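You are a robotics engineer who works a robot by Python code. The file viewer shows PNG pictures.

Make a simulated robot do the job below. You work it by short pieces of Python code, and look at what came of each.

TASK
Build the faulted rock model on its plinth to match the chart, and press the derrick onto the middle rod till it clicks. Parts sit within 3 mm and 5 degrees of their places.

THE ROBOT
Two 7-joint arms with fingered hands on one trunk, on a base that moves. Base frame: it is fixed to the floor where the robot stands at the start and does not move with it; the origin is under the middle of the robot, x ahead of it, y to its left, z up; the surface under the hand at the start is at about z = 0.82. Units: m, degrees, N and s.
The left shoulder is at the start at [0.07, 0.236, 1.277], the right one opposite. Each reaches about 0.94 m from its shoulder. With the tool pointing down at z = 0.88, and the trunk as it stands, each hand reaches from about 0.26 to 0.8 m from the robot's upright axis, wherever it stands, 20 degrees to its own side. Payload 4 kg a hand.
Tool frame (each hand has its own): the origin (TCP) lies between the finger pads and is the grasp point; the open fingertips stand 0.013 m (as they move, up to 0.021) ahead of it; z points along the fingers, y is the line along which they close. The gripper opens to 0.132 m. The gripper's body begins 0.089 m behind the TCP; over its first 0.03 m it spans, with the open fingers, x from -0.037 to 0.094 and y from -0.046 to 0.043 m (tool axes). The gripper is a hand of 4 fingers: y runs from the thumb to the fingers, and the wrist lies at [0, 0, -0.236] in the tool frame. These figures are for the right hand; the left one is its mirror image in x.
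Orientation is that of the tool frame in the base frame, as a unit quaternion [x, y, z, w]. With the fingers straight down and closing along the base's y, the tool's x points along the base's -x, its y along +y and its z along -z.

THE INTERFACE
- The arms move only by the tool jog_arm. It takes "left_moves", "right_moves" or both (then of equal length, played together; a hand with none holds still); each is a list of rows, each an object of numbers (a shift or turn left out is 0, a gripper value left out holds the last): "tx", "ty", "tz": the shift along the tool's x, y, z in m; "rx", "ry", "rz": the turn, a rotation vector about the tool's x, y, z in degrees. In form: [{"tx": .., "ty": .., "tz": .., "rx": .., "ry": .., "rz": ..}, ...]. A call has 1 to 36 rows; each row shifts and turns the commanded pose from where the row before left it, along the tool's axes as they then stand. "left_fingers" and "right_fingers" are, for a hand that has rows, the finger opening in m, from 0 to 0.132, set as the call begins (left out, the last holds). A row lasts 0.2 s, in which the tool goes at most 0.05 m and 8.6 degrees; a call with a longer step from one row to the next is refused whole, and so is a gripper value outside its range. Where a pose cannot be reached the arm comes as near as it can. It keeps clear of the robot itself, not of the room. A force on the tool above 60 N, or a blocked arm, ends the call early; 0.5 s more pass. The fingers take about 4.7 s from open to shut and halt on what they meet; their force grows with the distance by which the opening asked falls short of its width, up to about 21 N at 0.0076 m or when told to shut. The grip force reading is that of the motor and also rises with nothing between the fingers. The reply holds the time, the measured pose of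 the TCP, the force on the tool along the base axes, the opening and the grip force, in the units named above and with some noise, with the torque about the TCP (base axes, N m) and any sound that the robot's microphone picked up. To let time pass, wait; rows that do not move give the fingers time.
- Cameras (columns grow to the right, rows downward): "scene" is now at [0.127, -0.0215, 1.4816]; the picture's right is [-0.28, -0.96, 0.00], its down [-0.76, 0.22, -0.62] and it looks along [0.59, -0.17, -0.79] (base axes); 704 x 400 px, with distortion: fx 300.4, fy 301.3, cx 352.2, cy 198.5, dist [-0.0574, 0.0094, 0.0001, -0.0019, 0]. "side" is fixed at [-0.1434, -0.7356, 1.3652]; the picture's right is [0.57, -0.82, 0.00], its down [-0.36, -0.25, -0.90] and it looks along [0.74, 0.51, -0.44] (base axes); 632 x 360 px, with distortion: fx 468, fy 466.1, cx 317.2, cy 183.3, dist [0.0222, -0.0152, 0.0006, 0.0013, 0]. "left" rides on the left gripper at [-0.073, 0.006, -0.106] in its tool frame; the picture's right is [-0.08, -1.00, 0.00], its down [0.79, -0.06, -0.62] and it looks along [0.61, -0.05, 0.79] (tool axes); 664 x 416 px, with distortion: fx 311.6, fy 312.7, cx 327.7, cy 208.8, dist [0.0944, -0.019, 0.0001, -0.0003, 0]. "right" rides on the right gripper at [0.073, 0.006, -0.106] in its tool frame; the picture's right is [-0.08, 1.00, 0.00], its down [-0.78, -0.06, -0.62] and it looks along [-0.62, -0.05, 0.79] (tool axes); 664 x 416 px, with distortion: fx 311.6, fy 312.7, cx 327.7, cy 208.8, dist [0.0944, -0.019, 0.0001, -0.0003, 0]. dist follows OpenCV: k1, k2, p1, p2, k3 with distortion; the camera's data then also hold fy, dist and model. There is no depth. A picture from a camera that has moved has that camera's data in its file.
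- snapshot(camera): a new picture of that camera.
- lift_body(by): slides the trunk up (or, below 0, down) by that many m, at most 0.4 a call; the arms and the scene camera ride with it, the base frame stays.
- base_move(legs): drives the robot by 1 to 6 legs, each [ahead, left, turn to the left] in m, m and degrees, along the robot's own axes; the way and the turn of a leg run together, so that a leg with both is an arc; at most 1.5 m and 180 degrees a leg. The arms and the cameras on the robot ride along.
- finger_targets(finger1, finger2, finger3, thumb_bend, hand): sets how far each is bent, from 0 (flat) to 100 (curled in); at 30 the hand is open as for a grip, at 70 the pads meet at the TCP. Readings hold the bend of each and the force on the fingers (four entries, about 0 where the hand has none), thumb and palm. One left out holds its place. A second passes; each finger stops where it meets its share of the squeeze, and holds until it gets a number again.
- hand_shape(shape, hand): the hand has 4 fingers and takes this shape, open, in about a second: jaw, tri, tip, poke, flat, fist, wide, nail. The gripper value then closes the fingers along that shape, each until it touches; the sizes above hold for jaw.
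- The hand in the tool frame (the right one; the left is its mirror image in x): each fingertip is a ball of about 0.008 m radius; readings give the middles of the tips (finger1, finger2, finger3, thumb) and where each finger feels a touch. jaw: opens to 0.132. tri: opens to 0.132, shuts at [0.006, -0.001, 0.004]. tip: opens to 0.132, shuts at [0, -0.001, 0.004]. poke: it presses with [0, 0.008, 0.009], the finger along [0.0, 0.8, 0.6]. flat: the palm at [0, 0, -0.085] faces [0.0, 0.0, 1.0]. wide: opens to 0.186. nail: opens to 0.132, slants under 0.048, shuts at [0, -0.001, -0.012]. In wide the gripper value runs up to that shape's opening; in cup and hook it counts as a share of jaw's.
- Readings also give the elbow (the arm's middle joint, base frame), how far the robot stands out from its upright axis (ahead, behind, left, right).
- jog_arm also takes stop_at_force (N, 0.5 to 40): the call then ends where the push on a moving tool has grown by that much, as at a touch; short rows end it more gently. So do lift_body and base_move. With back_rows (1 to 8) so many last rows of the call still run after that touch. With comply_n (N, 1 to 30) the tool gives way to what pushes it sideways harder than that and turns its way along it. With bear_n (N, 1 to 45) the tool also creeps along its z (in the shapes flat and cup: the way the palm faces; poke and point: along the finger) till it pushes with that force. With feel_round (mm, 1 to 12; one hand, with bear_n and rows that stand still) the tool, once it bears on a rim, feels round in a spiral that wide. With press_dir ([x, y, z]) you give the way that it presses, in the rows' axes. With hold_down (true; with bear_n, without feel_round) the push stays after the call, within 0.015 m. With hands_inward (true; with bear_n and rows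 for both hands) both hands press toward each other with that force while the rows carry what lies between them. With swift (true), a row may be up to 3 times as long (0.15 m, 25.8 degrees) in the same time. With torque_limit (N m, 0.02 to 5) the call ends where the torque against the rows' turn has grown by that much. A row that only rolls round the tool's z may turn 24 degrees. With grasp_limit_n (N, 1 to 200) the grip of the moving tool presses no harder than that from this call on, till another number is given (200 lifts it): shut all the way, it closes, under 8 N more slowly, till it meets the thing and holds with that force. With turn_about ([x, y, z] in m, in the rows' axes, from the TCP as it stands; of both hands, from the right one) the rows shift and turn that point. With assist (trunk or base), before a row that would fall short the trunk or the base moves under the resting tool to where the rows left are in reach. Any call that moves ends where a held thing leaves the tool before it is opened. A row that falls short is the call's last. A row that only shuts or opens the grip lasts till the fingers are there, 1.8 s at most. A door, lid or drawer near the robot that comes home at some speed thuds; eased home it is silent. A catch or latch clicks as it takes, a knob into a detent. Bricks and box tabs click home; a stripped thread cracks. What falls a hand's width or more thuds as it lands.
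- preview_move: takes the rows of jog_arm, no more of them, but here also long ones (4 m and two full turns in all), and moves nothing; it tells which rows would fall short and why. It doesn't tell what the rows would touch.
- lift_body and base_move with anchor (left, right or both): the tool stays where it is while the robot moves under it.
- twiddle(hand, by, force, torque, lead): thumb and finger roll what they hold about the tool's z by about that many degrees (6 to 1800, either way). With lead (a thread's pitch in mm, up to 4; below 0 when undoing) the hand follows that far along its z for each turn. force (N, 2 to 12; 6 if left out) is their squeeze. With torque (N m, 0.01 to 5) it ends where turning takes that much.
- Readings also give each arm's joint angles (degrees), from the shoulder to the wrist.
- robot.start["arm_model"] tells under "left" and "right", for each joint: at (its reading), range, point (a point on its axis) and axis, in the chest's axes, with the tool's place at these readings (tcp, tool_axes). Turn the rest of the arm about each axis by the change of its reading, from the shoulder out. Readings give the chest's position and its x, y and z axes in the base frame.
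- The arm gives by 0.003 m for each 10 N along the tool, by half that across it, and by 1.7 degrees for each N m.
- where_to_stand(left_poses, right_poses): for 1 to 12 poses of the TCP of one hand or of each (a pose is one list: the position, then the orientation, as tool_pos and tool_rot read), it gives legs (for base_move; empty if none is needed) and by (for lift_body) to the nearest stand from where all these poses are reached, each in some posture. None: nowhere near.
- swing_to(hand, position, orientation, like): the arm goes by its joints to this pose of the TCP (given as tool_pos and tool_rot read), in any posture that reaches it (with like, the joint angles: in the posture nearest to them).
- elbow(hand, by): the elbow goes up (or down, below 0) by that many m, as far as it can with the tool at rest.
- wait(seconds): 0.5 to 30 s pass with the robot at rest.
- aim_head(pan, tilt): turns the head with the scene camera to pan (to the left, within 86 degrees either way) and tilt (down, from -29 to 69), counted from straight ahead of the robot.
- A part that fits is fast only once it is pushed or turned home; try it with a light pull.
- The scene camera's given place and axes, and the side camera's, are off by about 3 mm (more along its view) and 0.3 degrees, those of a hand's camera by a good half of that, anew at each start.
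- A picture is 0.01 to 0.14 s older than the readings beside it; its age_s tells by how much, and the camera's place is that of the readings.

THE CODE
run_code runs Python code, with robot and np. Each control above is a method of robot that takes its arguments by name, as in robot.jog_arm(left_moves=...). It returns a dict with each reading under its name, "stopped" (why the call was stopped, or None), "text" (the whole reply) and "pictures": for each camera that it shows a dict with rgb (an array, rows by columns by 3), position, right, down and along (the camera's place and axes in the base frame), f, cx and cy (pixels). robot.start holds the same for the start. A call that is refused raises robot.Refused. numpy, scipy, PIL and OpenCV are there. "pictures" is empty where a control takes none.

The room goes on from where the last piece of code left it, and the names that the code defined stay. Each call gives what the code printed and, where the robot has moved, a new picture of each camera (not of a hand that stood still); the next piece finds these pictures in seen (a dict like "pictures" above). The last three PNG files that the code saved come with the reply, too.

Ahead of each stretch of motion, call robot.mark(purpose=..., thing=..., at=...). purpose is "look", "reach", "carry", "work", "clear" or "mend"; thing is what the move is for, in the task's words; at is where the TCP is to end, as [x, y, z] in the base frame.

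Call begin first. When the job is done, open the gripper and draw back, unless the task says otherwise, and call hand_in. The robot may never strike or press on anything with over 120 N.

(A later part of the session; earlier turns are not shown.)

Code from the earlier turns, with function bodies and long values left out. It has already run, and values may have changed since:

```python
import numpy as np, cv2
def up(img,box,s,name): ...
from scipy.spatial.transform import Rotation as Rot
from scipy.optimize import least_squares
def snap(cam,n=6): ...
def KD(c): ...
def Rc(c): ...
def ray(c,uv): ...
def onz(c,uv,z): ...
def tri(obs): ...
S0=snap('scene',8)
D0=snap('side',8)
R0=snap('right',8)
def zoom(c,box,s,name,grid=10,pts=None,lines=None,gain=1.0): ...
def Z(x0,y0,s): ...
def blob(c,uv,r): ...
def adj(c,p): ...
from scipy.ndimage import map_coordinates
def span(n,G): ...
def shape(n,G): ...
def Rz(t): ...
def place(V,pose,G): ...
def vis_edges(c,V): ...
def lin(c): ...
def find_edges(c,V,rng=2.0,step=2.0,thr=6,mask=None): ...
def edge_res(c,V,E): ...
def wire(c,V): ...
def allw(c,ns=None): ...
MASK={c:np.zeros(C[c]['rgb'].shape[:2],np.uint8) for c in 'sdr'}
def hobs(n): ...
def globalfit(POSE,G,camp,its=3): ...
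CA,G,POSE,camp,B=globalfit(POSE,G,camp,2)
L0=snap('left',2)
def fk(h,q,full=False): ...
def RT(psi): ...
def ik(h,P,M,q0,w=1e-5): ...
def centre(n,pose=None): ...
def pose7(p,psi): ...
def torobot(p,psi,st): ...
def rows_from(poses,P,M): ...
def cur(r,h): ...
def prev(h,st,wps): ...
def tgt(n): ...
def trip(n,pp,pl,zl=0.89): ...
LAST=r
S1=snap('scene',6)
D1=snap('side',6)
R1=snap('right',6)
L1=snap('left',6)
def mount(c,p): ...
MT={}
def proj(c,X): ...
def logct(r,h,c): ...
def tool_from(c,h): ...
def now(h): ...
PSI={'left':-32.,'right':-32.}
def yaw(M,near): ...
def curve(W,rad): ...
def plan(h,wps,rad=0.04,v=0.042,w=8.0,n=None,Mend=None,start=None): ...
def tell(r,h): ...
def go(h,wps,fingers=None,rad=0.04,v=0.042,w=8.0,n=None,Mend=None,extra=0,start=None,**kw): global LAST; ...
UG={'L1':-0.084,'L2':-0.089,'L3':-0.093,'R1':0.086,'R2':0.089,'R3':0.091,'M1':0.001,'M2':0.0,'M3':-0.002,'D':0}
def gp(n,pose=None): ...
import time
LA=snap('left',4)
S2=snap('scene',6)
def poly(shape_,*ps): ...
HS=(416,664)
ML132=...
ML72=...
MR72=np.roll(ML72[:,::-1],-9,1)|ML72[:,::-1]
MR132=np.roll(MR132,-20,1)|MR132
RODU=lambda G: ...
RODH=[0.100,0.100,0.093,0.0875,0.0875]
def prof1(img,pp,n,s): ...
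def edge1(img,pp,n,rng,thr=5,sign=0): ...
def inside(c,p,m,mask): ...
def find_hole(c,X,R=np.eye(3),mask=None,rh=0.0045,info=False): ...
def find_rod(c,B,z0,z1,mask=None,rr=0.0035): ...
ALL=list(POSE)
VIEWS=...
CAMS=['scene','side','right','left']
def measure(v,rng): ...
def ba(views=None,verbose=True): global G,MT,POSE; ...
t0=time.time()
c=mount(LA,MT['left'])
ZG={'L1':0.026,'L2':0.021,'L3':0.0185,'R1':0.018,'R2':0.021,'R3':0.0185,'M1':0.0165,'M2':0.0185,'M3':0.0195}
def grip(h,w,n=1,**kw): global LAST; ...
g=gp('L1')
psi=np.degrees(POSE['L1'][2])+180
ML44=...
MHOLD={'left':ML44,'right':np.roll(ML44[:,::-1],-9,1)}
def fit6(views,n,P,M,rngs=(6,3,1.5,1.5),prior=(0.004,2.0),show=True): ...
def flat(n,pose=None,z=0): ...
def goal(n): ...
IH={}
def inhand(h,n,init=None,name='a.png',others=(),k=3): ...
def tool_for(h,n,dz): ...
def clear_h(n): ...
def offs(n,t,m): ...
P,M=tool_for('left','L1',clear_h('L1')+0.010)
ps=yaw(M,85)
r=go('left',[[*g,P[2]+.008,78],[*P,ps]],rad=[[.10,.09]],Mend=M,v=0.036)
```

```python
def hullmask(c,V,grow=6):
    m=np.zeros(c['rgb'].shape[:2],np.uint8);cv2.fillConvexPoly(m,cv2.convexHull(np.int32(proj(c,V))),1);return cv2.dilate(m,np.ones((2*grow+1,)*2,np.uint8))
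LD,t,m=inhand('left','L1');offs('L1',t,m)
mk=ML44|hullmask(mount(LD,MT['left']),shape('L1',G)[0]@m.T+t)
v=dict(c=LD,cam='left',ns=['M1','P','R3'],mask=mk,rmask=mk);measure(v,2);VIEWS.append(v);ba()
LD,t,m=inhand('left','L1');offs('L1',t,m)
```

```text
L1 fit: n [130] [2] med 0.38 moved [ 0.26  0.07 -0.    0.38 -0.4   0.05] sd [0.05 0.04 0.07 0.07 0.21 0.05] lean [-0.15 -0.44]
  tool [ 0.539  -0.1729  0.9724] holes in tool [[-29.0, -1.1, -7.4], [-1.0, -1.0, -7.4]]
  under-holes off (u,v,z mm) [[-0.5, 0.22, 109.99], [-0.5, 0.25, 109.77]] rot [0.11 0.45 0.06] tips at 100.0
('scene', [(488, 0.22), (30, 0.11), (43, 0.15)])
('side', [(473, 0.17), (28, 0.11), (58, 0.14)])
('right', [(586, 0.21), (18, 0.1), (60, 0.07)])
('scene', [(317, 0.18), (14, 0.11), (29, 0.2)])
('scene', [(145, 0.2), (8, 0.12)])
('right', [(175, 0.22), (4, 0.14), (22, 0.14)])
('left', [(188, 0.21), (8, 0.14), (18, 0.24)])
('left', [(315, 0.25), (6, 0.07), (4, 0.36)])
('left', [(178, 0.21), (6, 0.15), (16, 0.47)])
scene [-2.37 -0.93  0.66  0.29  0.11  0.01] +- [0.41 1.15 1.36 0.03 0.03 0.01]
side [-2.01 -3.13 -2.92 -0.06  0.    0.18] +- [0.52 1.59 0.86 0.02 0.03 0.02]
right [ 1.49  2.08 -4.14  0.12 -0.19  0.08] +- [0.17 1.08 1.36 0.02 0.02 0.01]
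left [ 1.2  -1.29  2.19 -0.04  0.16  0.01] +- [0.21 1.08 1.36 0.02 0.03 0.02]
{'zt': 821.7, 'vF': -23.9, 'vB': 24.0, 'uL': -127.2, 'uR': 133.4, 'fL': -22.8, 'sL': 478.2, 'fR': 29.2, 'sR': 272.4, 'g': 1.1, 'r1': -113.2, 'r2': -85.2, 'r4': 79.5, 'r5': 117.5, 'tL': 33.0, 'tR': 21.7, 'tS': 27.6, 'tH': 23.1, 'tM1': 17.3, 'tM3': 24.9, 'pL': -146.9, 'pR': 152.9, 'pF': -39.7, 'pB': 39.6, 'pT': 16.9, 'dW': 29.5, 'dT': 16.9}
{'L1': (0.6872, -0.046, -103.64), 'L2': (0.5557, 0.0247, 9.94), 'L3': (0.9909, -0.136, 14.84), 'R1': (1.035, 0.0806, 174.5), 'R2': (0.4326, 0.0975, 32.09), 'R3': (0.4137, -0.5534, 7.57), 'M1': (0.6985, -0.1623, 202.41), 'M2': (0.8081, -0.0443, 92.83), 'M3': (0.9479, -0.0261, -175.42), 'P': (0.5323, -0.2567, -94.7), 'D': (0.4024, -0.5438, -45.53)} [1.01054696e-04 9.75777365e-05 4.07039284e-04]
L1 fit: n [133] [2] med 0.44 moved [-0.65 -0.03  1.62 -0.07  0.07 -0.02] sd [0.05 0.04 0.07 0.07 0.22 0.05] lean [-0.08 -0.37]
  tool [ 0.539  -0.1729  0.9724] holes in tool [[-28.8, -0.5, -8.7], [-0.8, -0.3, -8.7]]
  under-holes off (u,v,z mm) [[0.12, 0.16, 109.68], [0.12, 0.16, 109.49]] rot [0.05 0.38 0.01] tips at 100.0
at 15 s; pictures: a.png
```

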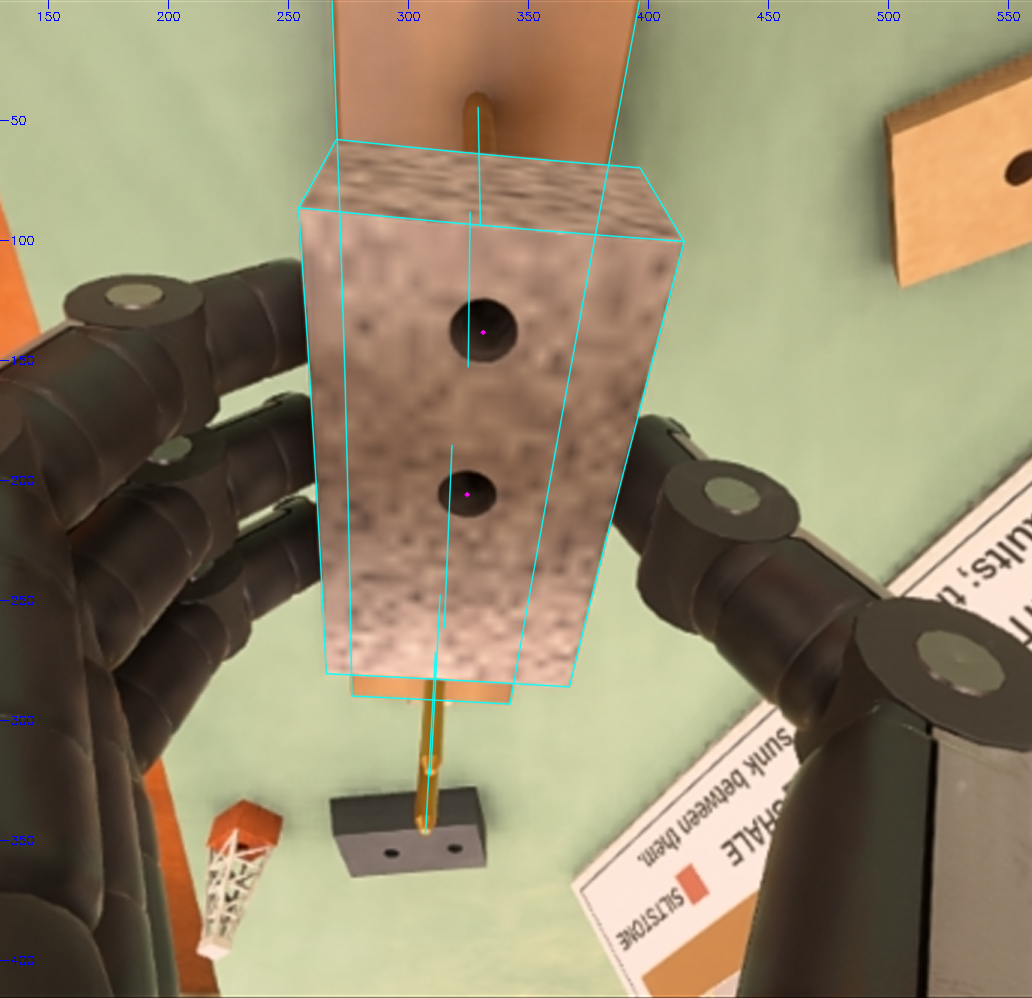

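```python
def lower(h,n,over=0.0008,F=9,upto=None,step=0.005):
    global LAST
    P0,M0=now(h);P1,M1=tool_for(h,n,0);H=P0[2]-P1[2];tip=clear_h(n);end=-over if upto is None else upto
    zs=[];z=H
    while z>end+1e-6:
        s=0.003 if z>tip-0.007 else (step if z>end+0.007 else 0.003);z=max(end,z-s);zs.append(z)
    e=Rot.from_matrix(M1.T@M0).as_rotvec();poses=[]
    for i,z in enumerate(zs):
        a=max(0,1-(i+1)/2);poses.append((P1+[*((P0-P1)[:2]*a),z],M1@Rot.from_rotvec(e*a).as_matrix()))
    print('seat',P1.round(4),len(zs),'rows')
    r=robot.jog_arm(**{h+'_moves':rows_from(poses,P0,M0)},stop_at_force=F);LAST=r;tell(r,h);return r
r=lower('left','L1')
LE,t,m=inhand('left','L1');offs('L1',t,m)
```

```text
seat [ 0.5388 -0.1726  0.8629] 25 rows
t=20.2 stop=None left P=[ 0.54   -0.173   0.8635] yaw=85.77 lean=[0.2  0.13] F=[-0.5, 0.7, -1.3] T=[0.02, 0.05, -0.01] gap=0.0431 grip=20.6 ff=[6.6, 6.6, 6.2, 0.0, 18.5, 0.0] q=[80.8, 26.1, -119.0, 112.3, -62.0, -20.0, 20.9]
   | left joints allow a turn about the tool's z of: [200.0, -160.0]
L1 fit: n [123] [0] med 0.35 moved [ 0.2  -0.12 -0.28 -0.04  0.33 -0.04] sd [0.05 0.04 0.08 0.07 0.23 0.05] lean [-0.04 -0.08]
  tool [ 0.54   -0.173   0.8635] holes in tool [[-28.7, -0.8, -8.4], [-0.8, -0.6, -8.4]]
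  under-holes off (u,v,z mm) [[0.4, 1.44, 0.34], [0.4, 1.49, 0.3]] rot [0.04 0.08 0.1 ] tips at 100.0
at 20 s; pictures: scene, left, side, a.png
```

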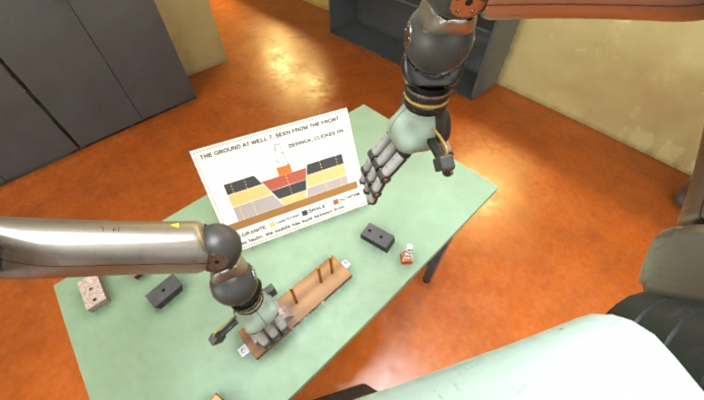

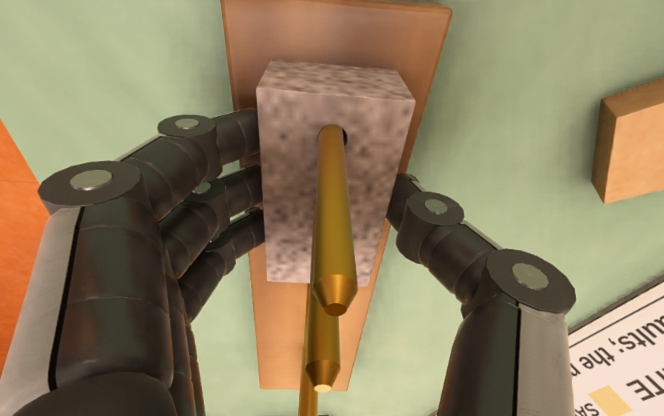

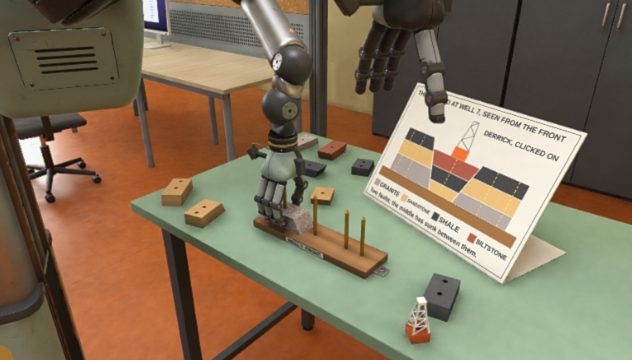

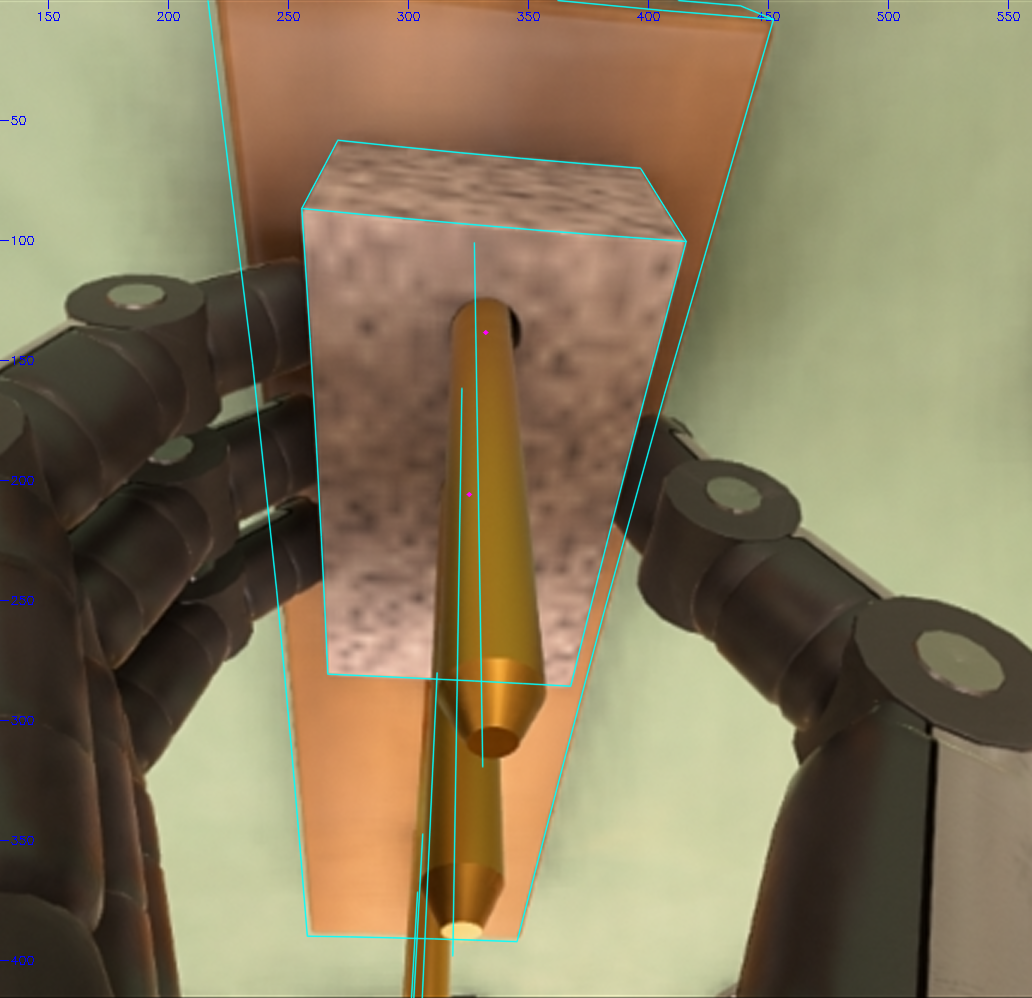

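```python
LE,t,m=inhand('left','L1');offs('L1',t,m)
def onx(c0,h,uv,x):
    c=mount(c0,MT[h]);P,M=tool_from(c0,h);o=M.T@(c['position']-P);d=ray(c,uv)@M;return o+d*((x-o[0])/d[:,0])[:,None]
print(onx(LA,'left',[[143,123],[52,186]],-0.034).round(3),onx(LA,'left',[[468,209],[556,287]],-0.011).round(3))
print(onx(LE,'left',[[185,123],[89,180]],-0.034).round(3),onx(LE,'left',[[436,206],[529,275]],-0.011).round(3))
print(onx(L0,'left',[[78,122],[40,187]],-0.034).round(3),onx(L0,'left',[[532,213],[541,279]],-0.011).round(3))
D2=snap('side',4);c=mount(D2,MT['side']);t0,m0=goal('L1');zoom(c,(240,160,340,260),9,'b.png',lines=wire(c,shape('L1',G)[0]@m0.T+t0)+allw(c,['P']))
```

```text
L1 fit: n [121] [0] med 0.34 moved [ 0.   -0.    0.01  0.01 -0.01  0.  ] sd [0.05 0.04 0.08 0.07 0.23 0.05] lean [-0.05 -0.08]
  tool [ 0.54   -0.173   0.8635] holes in tool [[-28.7, -0.8, -8.4], [-0.8, -0.6, -8.4]]
  under-holes off (u,v,z mm) [[0.4, 1.44, 0.35], [0.4, 1.49, 0.31]] rot [0.04 0.09 0.11] tips at 100.0
[[-0.034  0.052 -0.02 ]
 [-0.034  0.054 -0.051]] [[-0.011 -0.049 -0.019]
 [-0.011 -0.06  -0.05 ]]
[[-0.034  0.042 -0.017]
 [-0.034  0.05  -0.048]] [[-0.011 -0.038 -0.018]
 [-0.011 -0.055 -0.047]]
[[-0.034  0.066 -0.023]
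 [-0.034  0.056 -0.051]] [[-0.011 -0.07  -0.019]
 [-0.011 -0.057 -0.048]]
at 20 s; pictures: a.png, b.png
```

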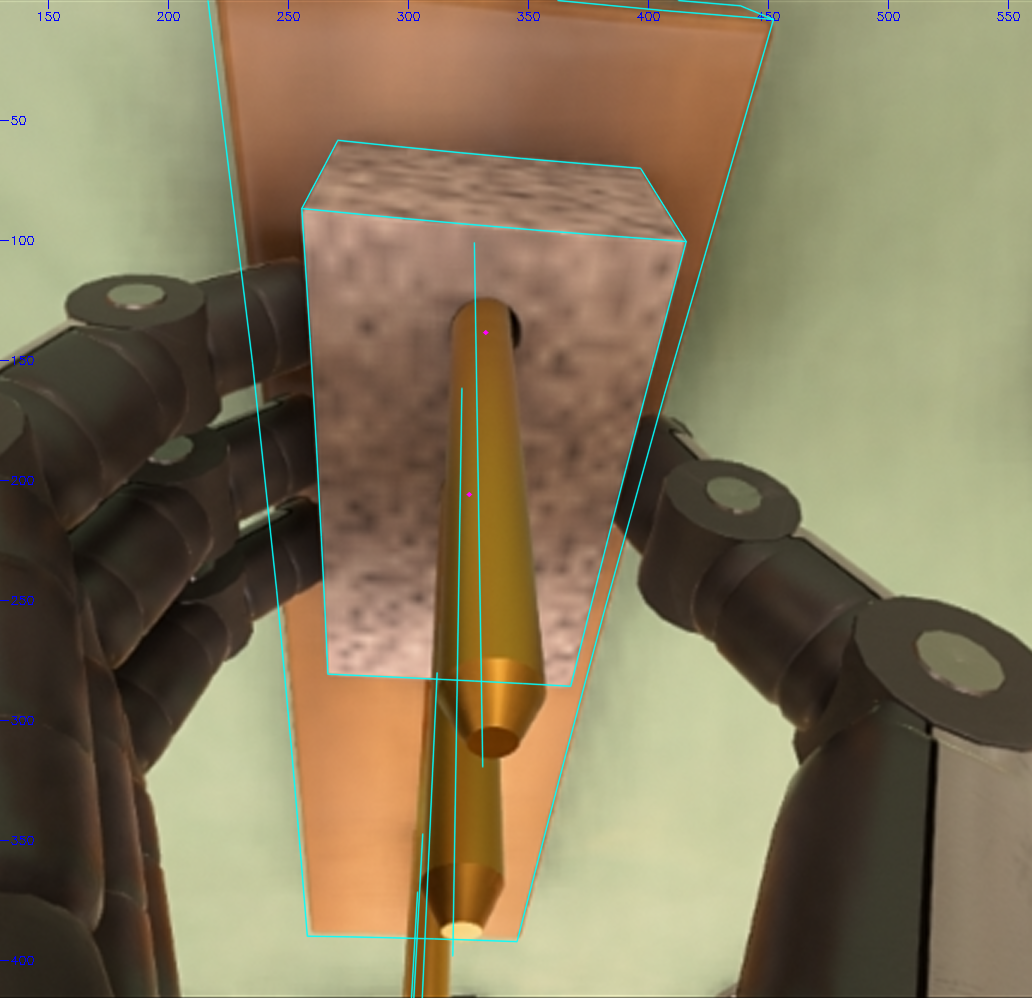

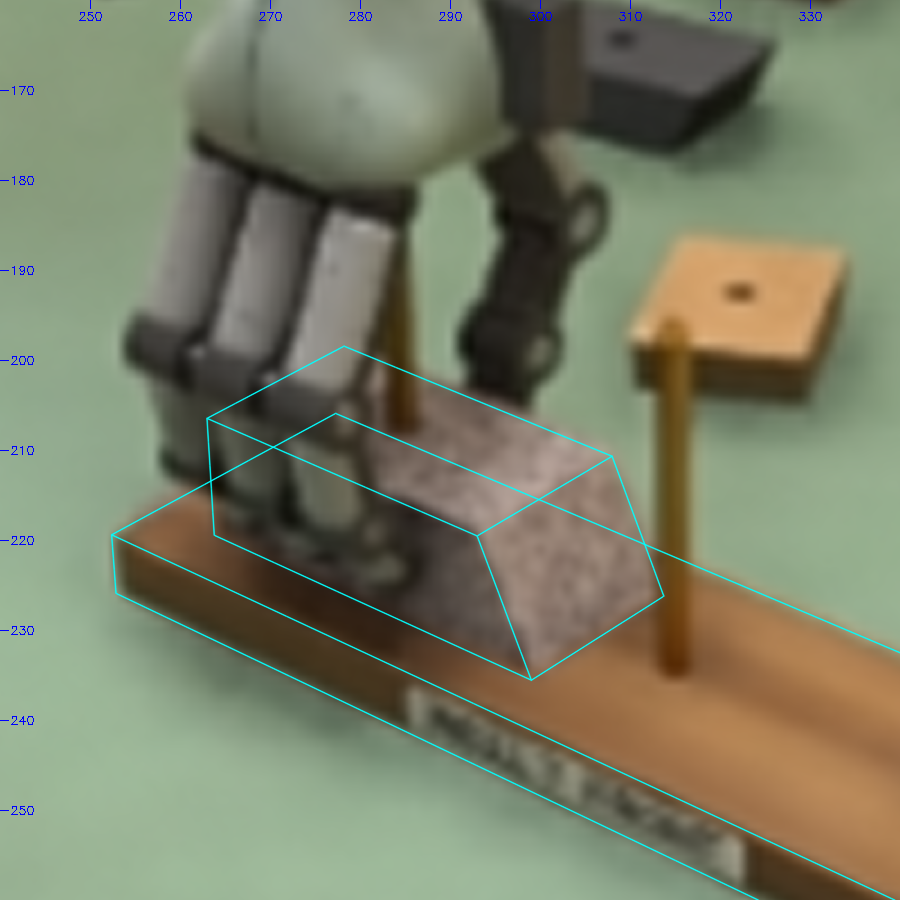

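```python
# fix the free height gauge: table at 0.8205
dz=0.8205-G['zt'];G['zt']=0.8205
for nm,c in (('scene',S0),('side',D0),('right',R0),('left',LA)): MT[nm]=MT[nm]+np.r_[Rc(c)@[0,0,dz],0,0,0]
DONE=['L1']
def wpose(n): return goal(n) if n in DONE else flat(n)
def handpts(h,w):
    d=np.interp(w,[.044,.072,.132],[.041,.051,.069]);m_=np.interp(w,[.044,.072,.132],[.053,.058,.058]);pts=[]
    for x,s in ((-.023,1),(0,1),(.023,1),(0,-1)):
        J=np.array([[x,s*(w/2+.008),.006,.008],[x,s*d,-.019,.011],[x,s*m_,-.05,.013],[x,s*.03,-.092,.013]])
        for a,b in zip(J[:-1],J[1:]): pts+=list(np.linspace(a,b,5))
    sg=-1 if h=='left' else 1
    pts+=[[x,y,-.095,.01] for x in np.arange(-.03,.031,.01) for y in np.arange(-.03,.031,.01)]+[[sg*x,.004,-.106,.018] for x in (.045,.06,.076)]+[[0,0,-z,.05] for z in (.14,.17,.2,.24,.28)]
    return np.array(pts)
CH=np.array([[0.776,-0.234,0.82],[0.608,-0.622,0.82],[0.911,-0.295,1.086]])
def dists(X,rad,skip=()):
    o={}
    for n in POSE:
        if n in skip: continue
        t,m=wpose(n);V=shape(n,G)[0];lo,hi=V.min(0),V.max(0)
        if n=='D': hi[2]=0.074
        Y=(X-t)@m;o[n]=(np.linalg.norm(Y-np.clip(Y,lo,hi),axis=1)-rad).min()
    for i,b in enumerate(place(shape('P',G)[1],POSE['P'],G)):
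        Y=X-b;Y[:,2]=np.maximum(0,Y[:,2]-RODH[i]+.004);o['rod%d'%(i+1)]=(np.linalg.norm(Y,axis=1)-.004-rad).min()
    a=CH[1]-CH[0];b=CH[2]-CH[0];Y=X-CH[0];o['chart']=(np.linalg.norm(Y-np.clip(Y@a/(a@a),0,1)[:,None]*a-np.clip(Y@b/(b@b),0,1)[:,None]*b,axis=1)-rad).min()
    return o
def clearance(h,X,w,held=None):
    H=handpts(h,w)
    if held:
        V=shape(held,G)[0];S=[(1-a)*((1-b)*V[o]+b*V[o+1])+a*((1-b)*V[o+3]+b*V[o+2]) for o in(0,4) for a in np.linspace(0,1,7) for b in np.linspace(0,1,13)]
        H=np.vstack([H,np.c_[np.array(S)@IH[h][1].T+IH[h][0],np.zeros(len(S))]])
    best={}
    for a,b in zip(X[:-1],X[1:]):
        for x in np.linspace(a,b,4):
            for k,d in dists(H[:,:3]@RT(x[3]).T+x[:3],H[:,3],(held,)).items(): best[k]=min(best.get(k,9),d)
    return dict(sorted(((k,round(float(v)*1e3)) for k,v in best.items() if v<.04),key=lambda t:t[1]))
def safe(h,wps,w,held=None,need=6,**kw):
    rows,X=plan(h,wps,kw.get('rad',.04),kw.get('v',.042),kw.get('w_',8.0));cl=clearance(h,X,w,held);print(len(rows),'rows; clearance',cl)
    pv=robot.preview_move(**{h+'_moves':rows})['text'].split('\n')[0];print(pv)
    assert min(cl.values(),default=99)>=need and pv.startswith('every row')
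NAME={'L1':'left granite block','L2':'left sandstone block','L3':'left shale block','R1':'right granite block','R2':'right sandstone block','R3':'right shale block','M1':'middle sandstone block','M2':'middle shale block','M3':'siltstone block','D':'derrick'}
def mark(p,n,at): robot.mark(purpose=p,thing=NAME[n],at=[round(float(x),4) for x in at])
def pyaw(n,near,flip=False):
    a=np.degrees(POSE[n][2])+(0 if flip else 180);return a+360*round((near-a)/360)
P,M=now('left');g=gp('L2');psi=pyaw('L2',190)
wps=[[P[0],P[1],.935,86],[P[0]-.005,P[1]+.075,.935,112],[*g,.888,psi]];rad=[[.04,.03],[.035,.05]]
safe('left',wps,.072,rad=rad)
mark('clear','L1',P);grip('left',0.072)
mark('reach','L2',[*g,G['zt']+ZG['L2']]);r=go('left',wps,rad=rad)
```

```text
16 rows; clearance {'L1': 11, 'rod1': 27, 'rod2': 27, 'P': 28, 'L2': 31}
every row is in reach
t=21.8 stop=None left P=[ 0.54   -0.1738  0.8634] yaw=85.71 lean=[ 0.25 -0.08] F=[1.2, 0.5, -0.2] T=[-0.01, -0.01, 0.01] gap=0.0702 grip=0.0 ff=[0.1, 0.1, 0.0, 0.0, 0.1, 0.1] q=[80.8, 26.2, -119.0, 112.3, -61.9, -20.1, 20.8]
   | left joints allow a turn about the tool's z of: [200.0, -160.0]
   tips [[-0.0228, 0.0427, 0.0049], [-0.0005, 0.0428, 0.0047], [0.0229, 0.0448, 0.0042], [0.0001, -0.0446, 0.0028]]
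t=25.7 stop=None left P=[0.4692 0.012  0.8874] yaw=189.94 lean=[-0.27 -0.12] F=[0.2, -0.2, -0.7] T=[0.03, 0.0, 0.02] gap=0.0703 grip=0.0 ff=[0.0, 0.0, 0.0, 0.1, 0.0, 0.1] q=[73.3, 54.0, -123.4, 140.4, -63.7, -41.5, 121.0]
   | left joints allow a turn about the tool's z of: [290.0, -50.0]
at 26 s; pictures: scene, left, side
```

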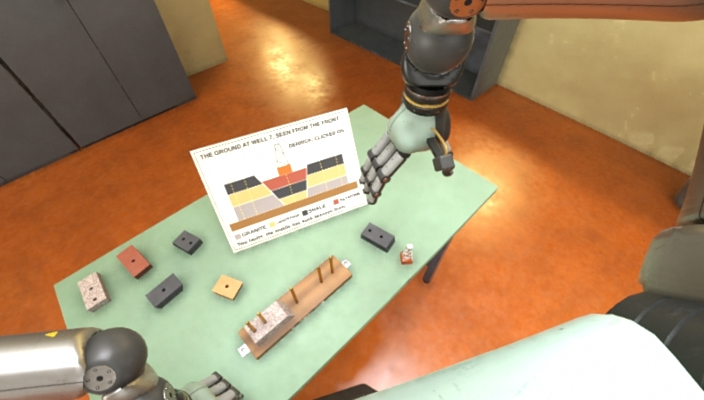

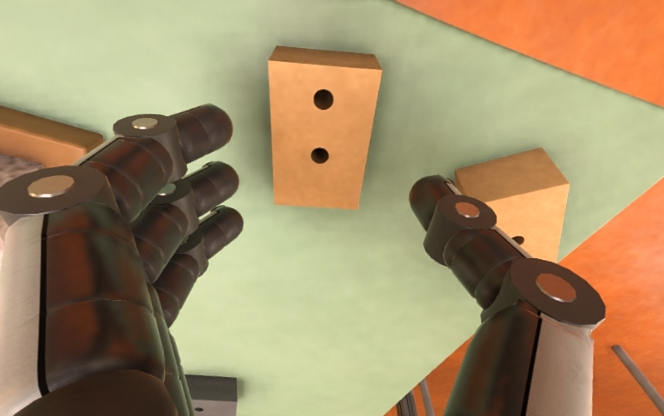

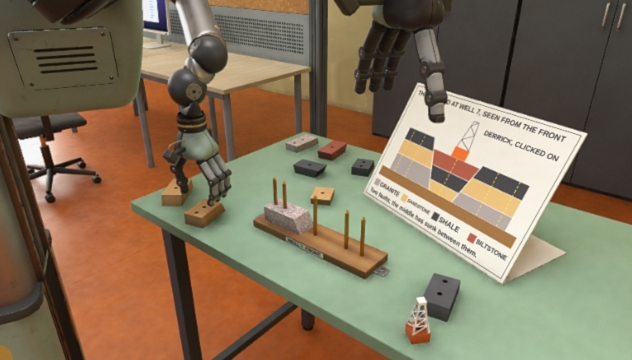

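```python
MOPEN={'left':ML72,'right':MR72}
def pick(h,n,flip=False,w=0.036):
    c0=snap(h,3);c=mount(c0,MT[h]);t,m=fit6([(c,MOPEN[h])],n,*flat(n),prior=(0.003,1.0))
    g=(t+m@[UG[n],0,0]);psi=np.degrees(np.arctan2(m[1,0],m[0,0]))+(0 if flip else 180);psi+=360*round((PSI[h]-psi)/360)
    g0=gp(n);print('seen',g.round(4),'expected',g0.round(4),round(psi,2));assert np.linalg.norm(g[:2]-g0)<0.004
    g=(g[:2]+g0)/2;wps=[[*g,G['zt']+ZG[n],psi]];safe(h,wps,.071,need=5,v=.022)
    mark('reach',n,wps[0][:3]);r=go(h,wps,v=0.022);assert r['stopped'] is None
    r=grip(h,w);inhand(h,n,flat(n),name=None);return c0
LF=pick('left','L2')
def carry_plan(h,n,ps_near):
    P,M=tool_for(h,n,clear_h(n)+0.010);return P,M,yaw(M,ps_near)
P,M,ps=carry_plan('left','L2',85);P0,M0=now('left');print(P,ps)
wps=[[*P0[:2],.885,185],[.515,-.07,P[2]+.004,125],[*P,ps]];rad=[[.025,.03],[.04,.04]]
safe('left',wps,.044,held='L2',rad=rad,v=.036)
```

```text
L2 fit: n [143] [2] med 0.24 moved [ 0.9   0.21  0.37 -0.2   0.18  0.12] sd [0.04 0.06 0.11 0.27 0.1  0.06] lean [0.18 0.2 ]
seen [0.4689 0.0095 0.8209] expected [0.4681 0.0093] 190.06
4 rows; clearance {'L2': 11, 'R2': 31}
every row is in reach
t=27.0 stop=None left P=[0.4677 0.0091 0.8412] yaw=190.14 lean=[0.15 0.17] F=[0.0, 0.0, 0.3] T=[-0.03, -0.01, 0.0] gap=0.0703 grip=0.0 ff=[0.0, 0.1, 0.0, 0.1, 0.0, 0.0] q=[66.4, 52.3, -123.6, 132.7, -55.9, -44.9, 112.7]
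   | left joints allow a turn about the tool's z of: [290.0, -60.0]
t=29.0 stop=None left P=[0.4678 0.0089 0.8399] yaw=190.14 lean=[0.08 0.06] F=[0.6, -0.2, 0.0] T=[-0.02, -0.01, 0.0] gap=0.0439 grip=21.0 ff=[6.7, 5.9, 6.1, 0.0, 18.9, 0.0] q=[66.5, 52.3, -123.5, 132.6, -55.9, -44.7, 112.7]
   | left joints allow a turn about the tool's z of: [290.0, -60.0]
   tips [[-0.0232, 0.0289, 0.0043], [0.0008, 0.0291, 0.0055], [0.0227, 0.0292, 0.0059], [-0.0003, -0.0311, 0.003]]
L2 fit: n [151] [2] med 0.26 moved [ 0.57  0.53 -0.92  0.02  0.2  -0.11] sd [0.04 0.04 0.06 0.16 0.06 0.05] lean [ 0.2  -0.02]
  tool [0.4678 0.0089 0.8399] holes in tool [[-23.1, -0.9, -7.4], [4.9, -0.8, -7.2]]
[ 0.53883401 -0.16686672  0.96770812] 85.60833354151133
16 rows; clearance {'rod1': 10, 'rod2': 10}
every row is in reach
at 29 s; pictures: scene, left, side
```

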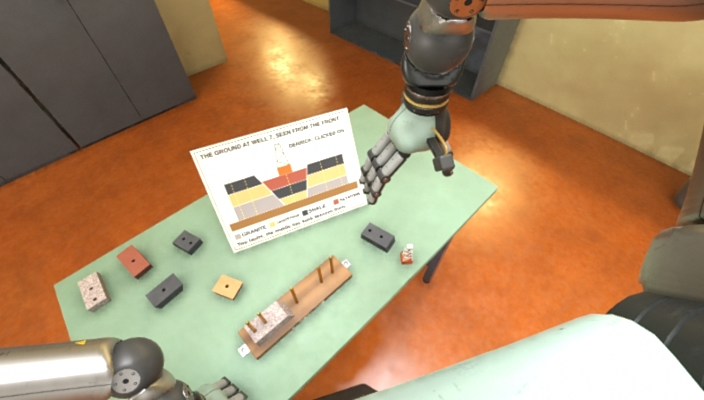

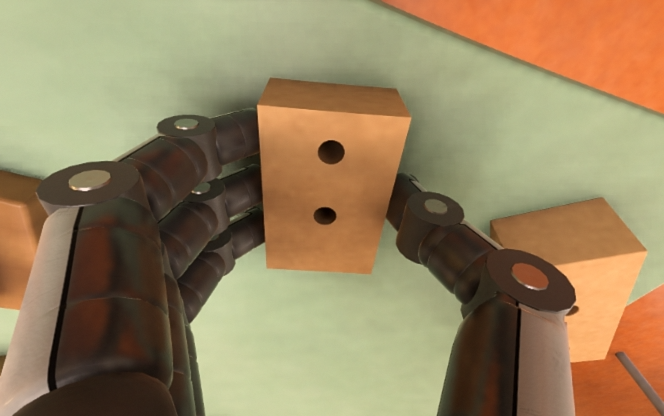

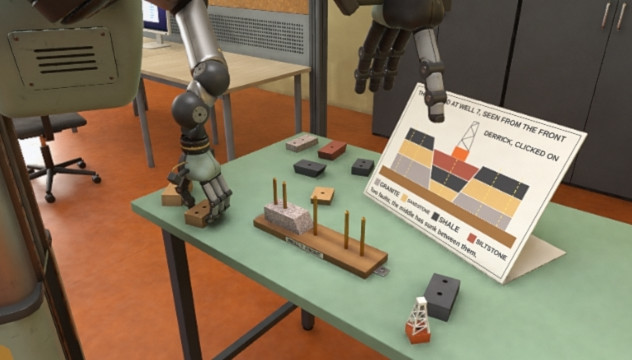

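```python
def local(h,c0,n,t,m,stat):
    "where the fixed things seem to be in this very picture, against the model (u,v,z mm)"
    c=mount(c0,MT[h]);mk=MHOLD[h]|hullmask(c,shape(n,G)[0]@m.T+t);items=[]
    Ws={k:shape(k,G)[0]@wpose(k)[1].T+wpose(k)[0] for k in set(stat)|set(DONE)}
    for k in stat:
        mm=mk.copy()
        for j in DONE:
            if j!=k and Ws[j][:,2].max()>Ws[k][:,2].max(): mm|=hullmask(c,Ws[j],3)
        items.append((Ws[k],find_edges(c,Ws[k],rng=3,step=4,mask=mm)))
    hp=place(shape('P',G)[1],POSE['P'],G);i={'L':0,'M':2,'R':3,'D':2}[n[0]]
    f=lambda p:np.concatenate([edge_res(c,W+p,E)/.45 for W,E in items]+[p/.001])
    s=least_squares(f,np.zeros(3),loss='cauchy',x_scale=.001);R=Rz(POSE['P'][2])
    print('  fixed things seem shifted by',(s.x@R*1e3).round(2),'sd',(np.sqrt(np.diag(R.T@np.linalg.inv(s.jac.T@s.jac)@R))*1e3).round(2),[len(E) for W,E in items]);return s.x
def carry(h,n,wps,rad,M,stat):
    mark('carry',n,tool_for(h,n,0)[0]);r=go(h,wps,rad=rad,Mend=M,v=0.036);assert r['stopped'] is None
    c0,t,m=inhand(h,n);d=offs(n,t,m);s=local(h,c0,n,t,m,stat);return c0,d,s
LG,d,s=carry('left','L2',wps,rad,M,['P','M1','R3'])
```

```text
t=32.7 stop=None left P=[ 0.5389 -0.1692  0.9699] yaw=85.78 lean=[ 0.08 -0.35] F=[0.9, 0.0, -2.6] T=[-0.02, -0.01, 0.0] gap=0.0438 grip=21.0 ff=[6.8, 5.9, 6.0, 0.0, 18.7, 0.0] q=[94.5, 29.1, -114.7, 125.7, -69.0, -10.0, 31.5]
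   | left joints allow a turn about the tool's z of: [210.0, -140.0]
L2 fit: n [144] [2] med 0.25 moved [ 0.02 -0.08 -0.1  -0.25 -0.05  0.02] sd [0.04 0.04 0.06 0.06 0.17 0.05] lean [-0.16  0.32]
  tool [ 0.5389 -0.1692  0.9699] holes in tool [[-23.1, -0.9, -7.1], [4.9, -0.8, -7.1]]
  under-holes off (u,v,z mm) [[2.45, 0.26, 79.03], [2.45, 0.36, 79.18]] rot [ 0.19 -0.31  0.2 ] tips at 67.0
  fixed things seem shifted by [0.94 1.96 0.67] sd [0.08 0.08 0.11] [37, 61, 56]
at 33 s; pictures: scene, left, side, a.png
```

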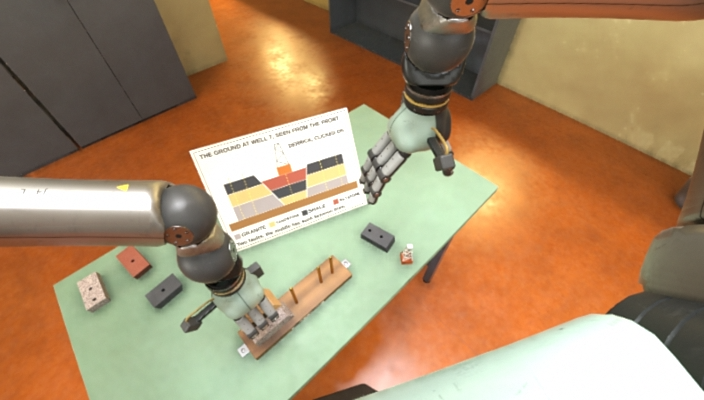

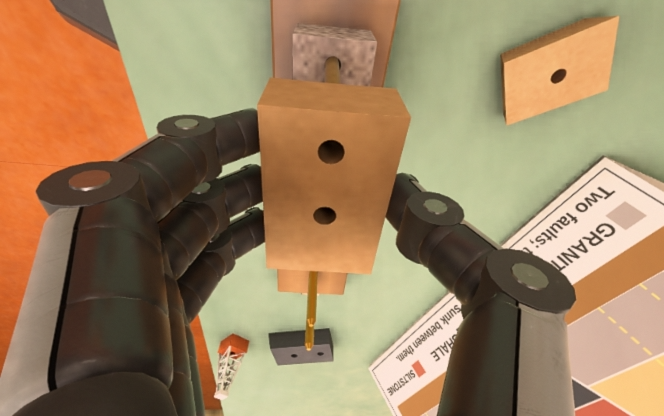

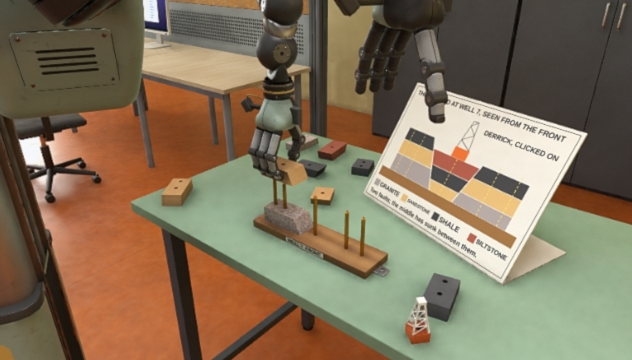

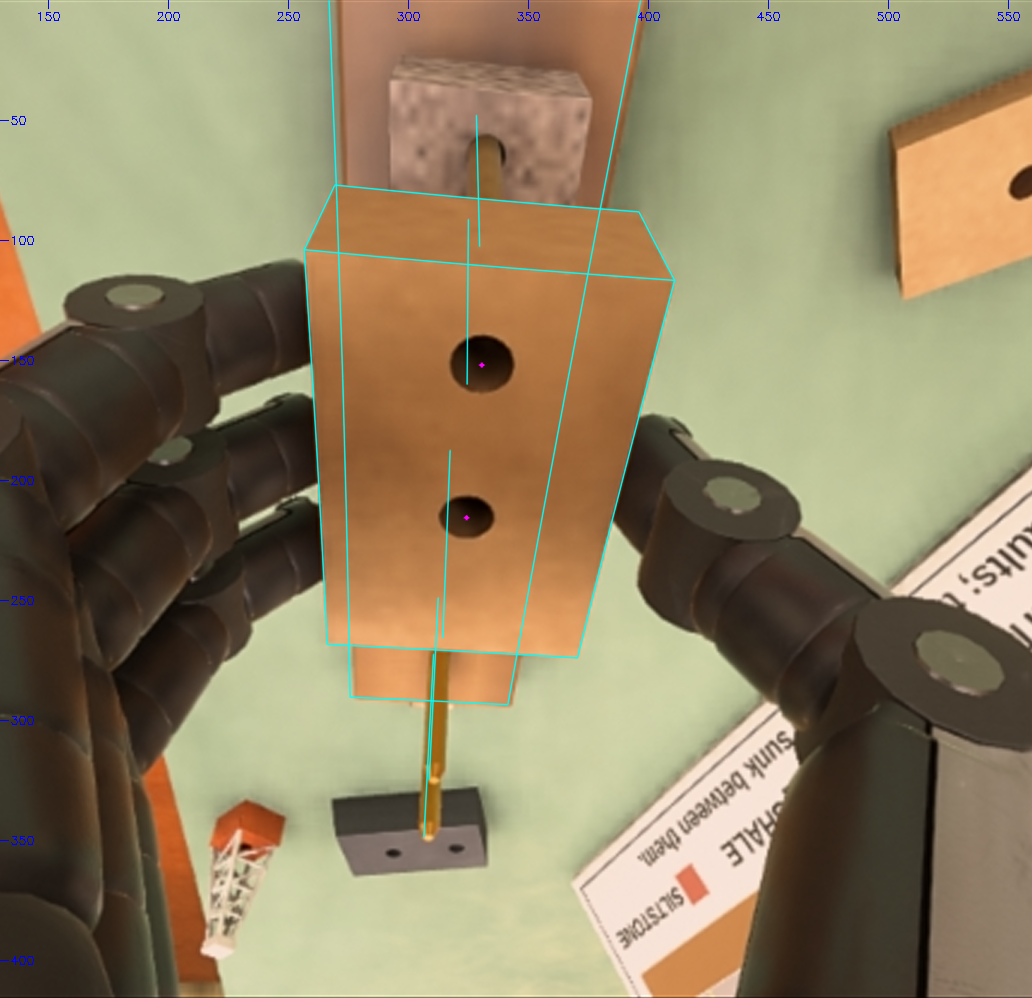

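```python
print(LAST['chest position'],LAST['chest axes'],LG['age_s'])
r=robot.wait(seconds=0.6);tell(r,'left');print(r['chest position'],r['chest axes'])
LG,t,m=inhand('left','L2');offs('L2',t,m);s=local('left',LG,'L2',t,m,['P','M1','R3']);print(LG['age_s'])
```

```text
[0.1618, -0.0726, 1.376] [[0.8497, -0.5273, -0.0036], [0.5273, 0.8497, 0.0005], [0.0028, -0.0023, 1.0]] 0.037
t=33.3 stop=None left P=[ 0.5386 -0.1693  0.9697] yaw=85.86 lean=[ 0.11 -0.39] F=[0.5, -0.2, -2.5] T=[0.0, 0.02, -0.01] gap=0.0438 grip=21.1 ff=[6.8, 5.9, 5.9, 0.1, 18.7, 0.1] q=[94.5, 29.1, -114.7, 125.7, -69.0, -10.1, 31.7]
[0.1617, -0.0725, 1.376] [[0.8496, -0.5273, -0.0035], [0.5273, 0.8496, 0.0004], [0.0028, -0.0022, 1.0]]
L2 fit: n [143] [2] med 0.26 moved [ 0.05 -0.06 -0.03 -0.   -0.02 -0.01] sd [0.04 0.04 0.06 0.06 0.17 0.05] lean [-0.21  0.36]
  tool [ 0.5386 -0.1693  0.9697] holes in tool [[-23.0, -1.0, -7.1], [4.9, -0.9, -7.1]]
  under-holes off (u,v,z mm) [[2.67, 0.03, 78.79], [2.67, 0.16, 78.96]] rot [ 0.24 -0.34  0.26] tips at 67.0
  fixed things seem shifted by [0.98 1.87 0.65] sd [0.08 0.08 0.11] [38, 63, 54]
0.037
at 33 s; pictures: scene, side, a.png
```

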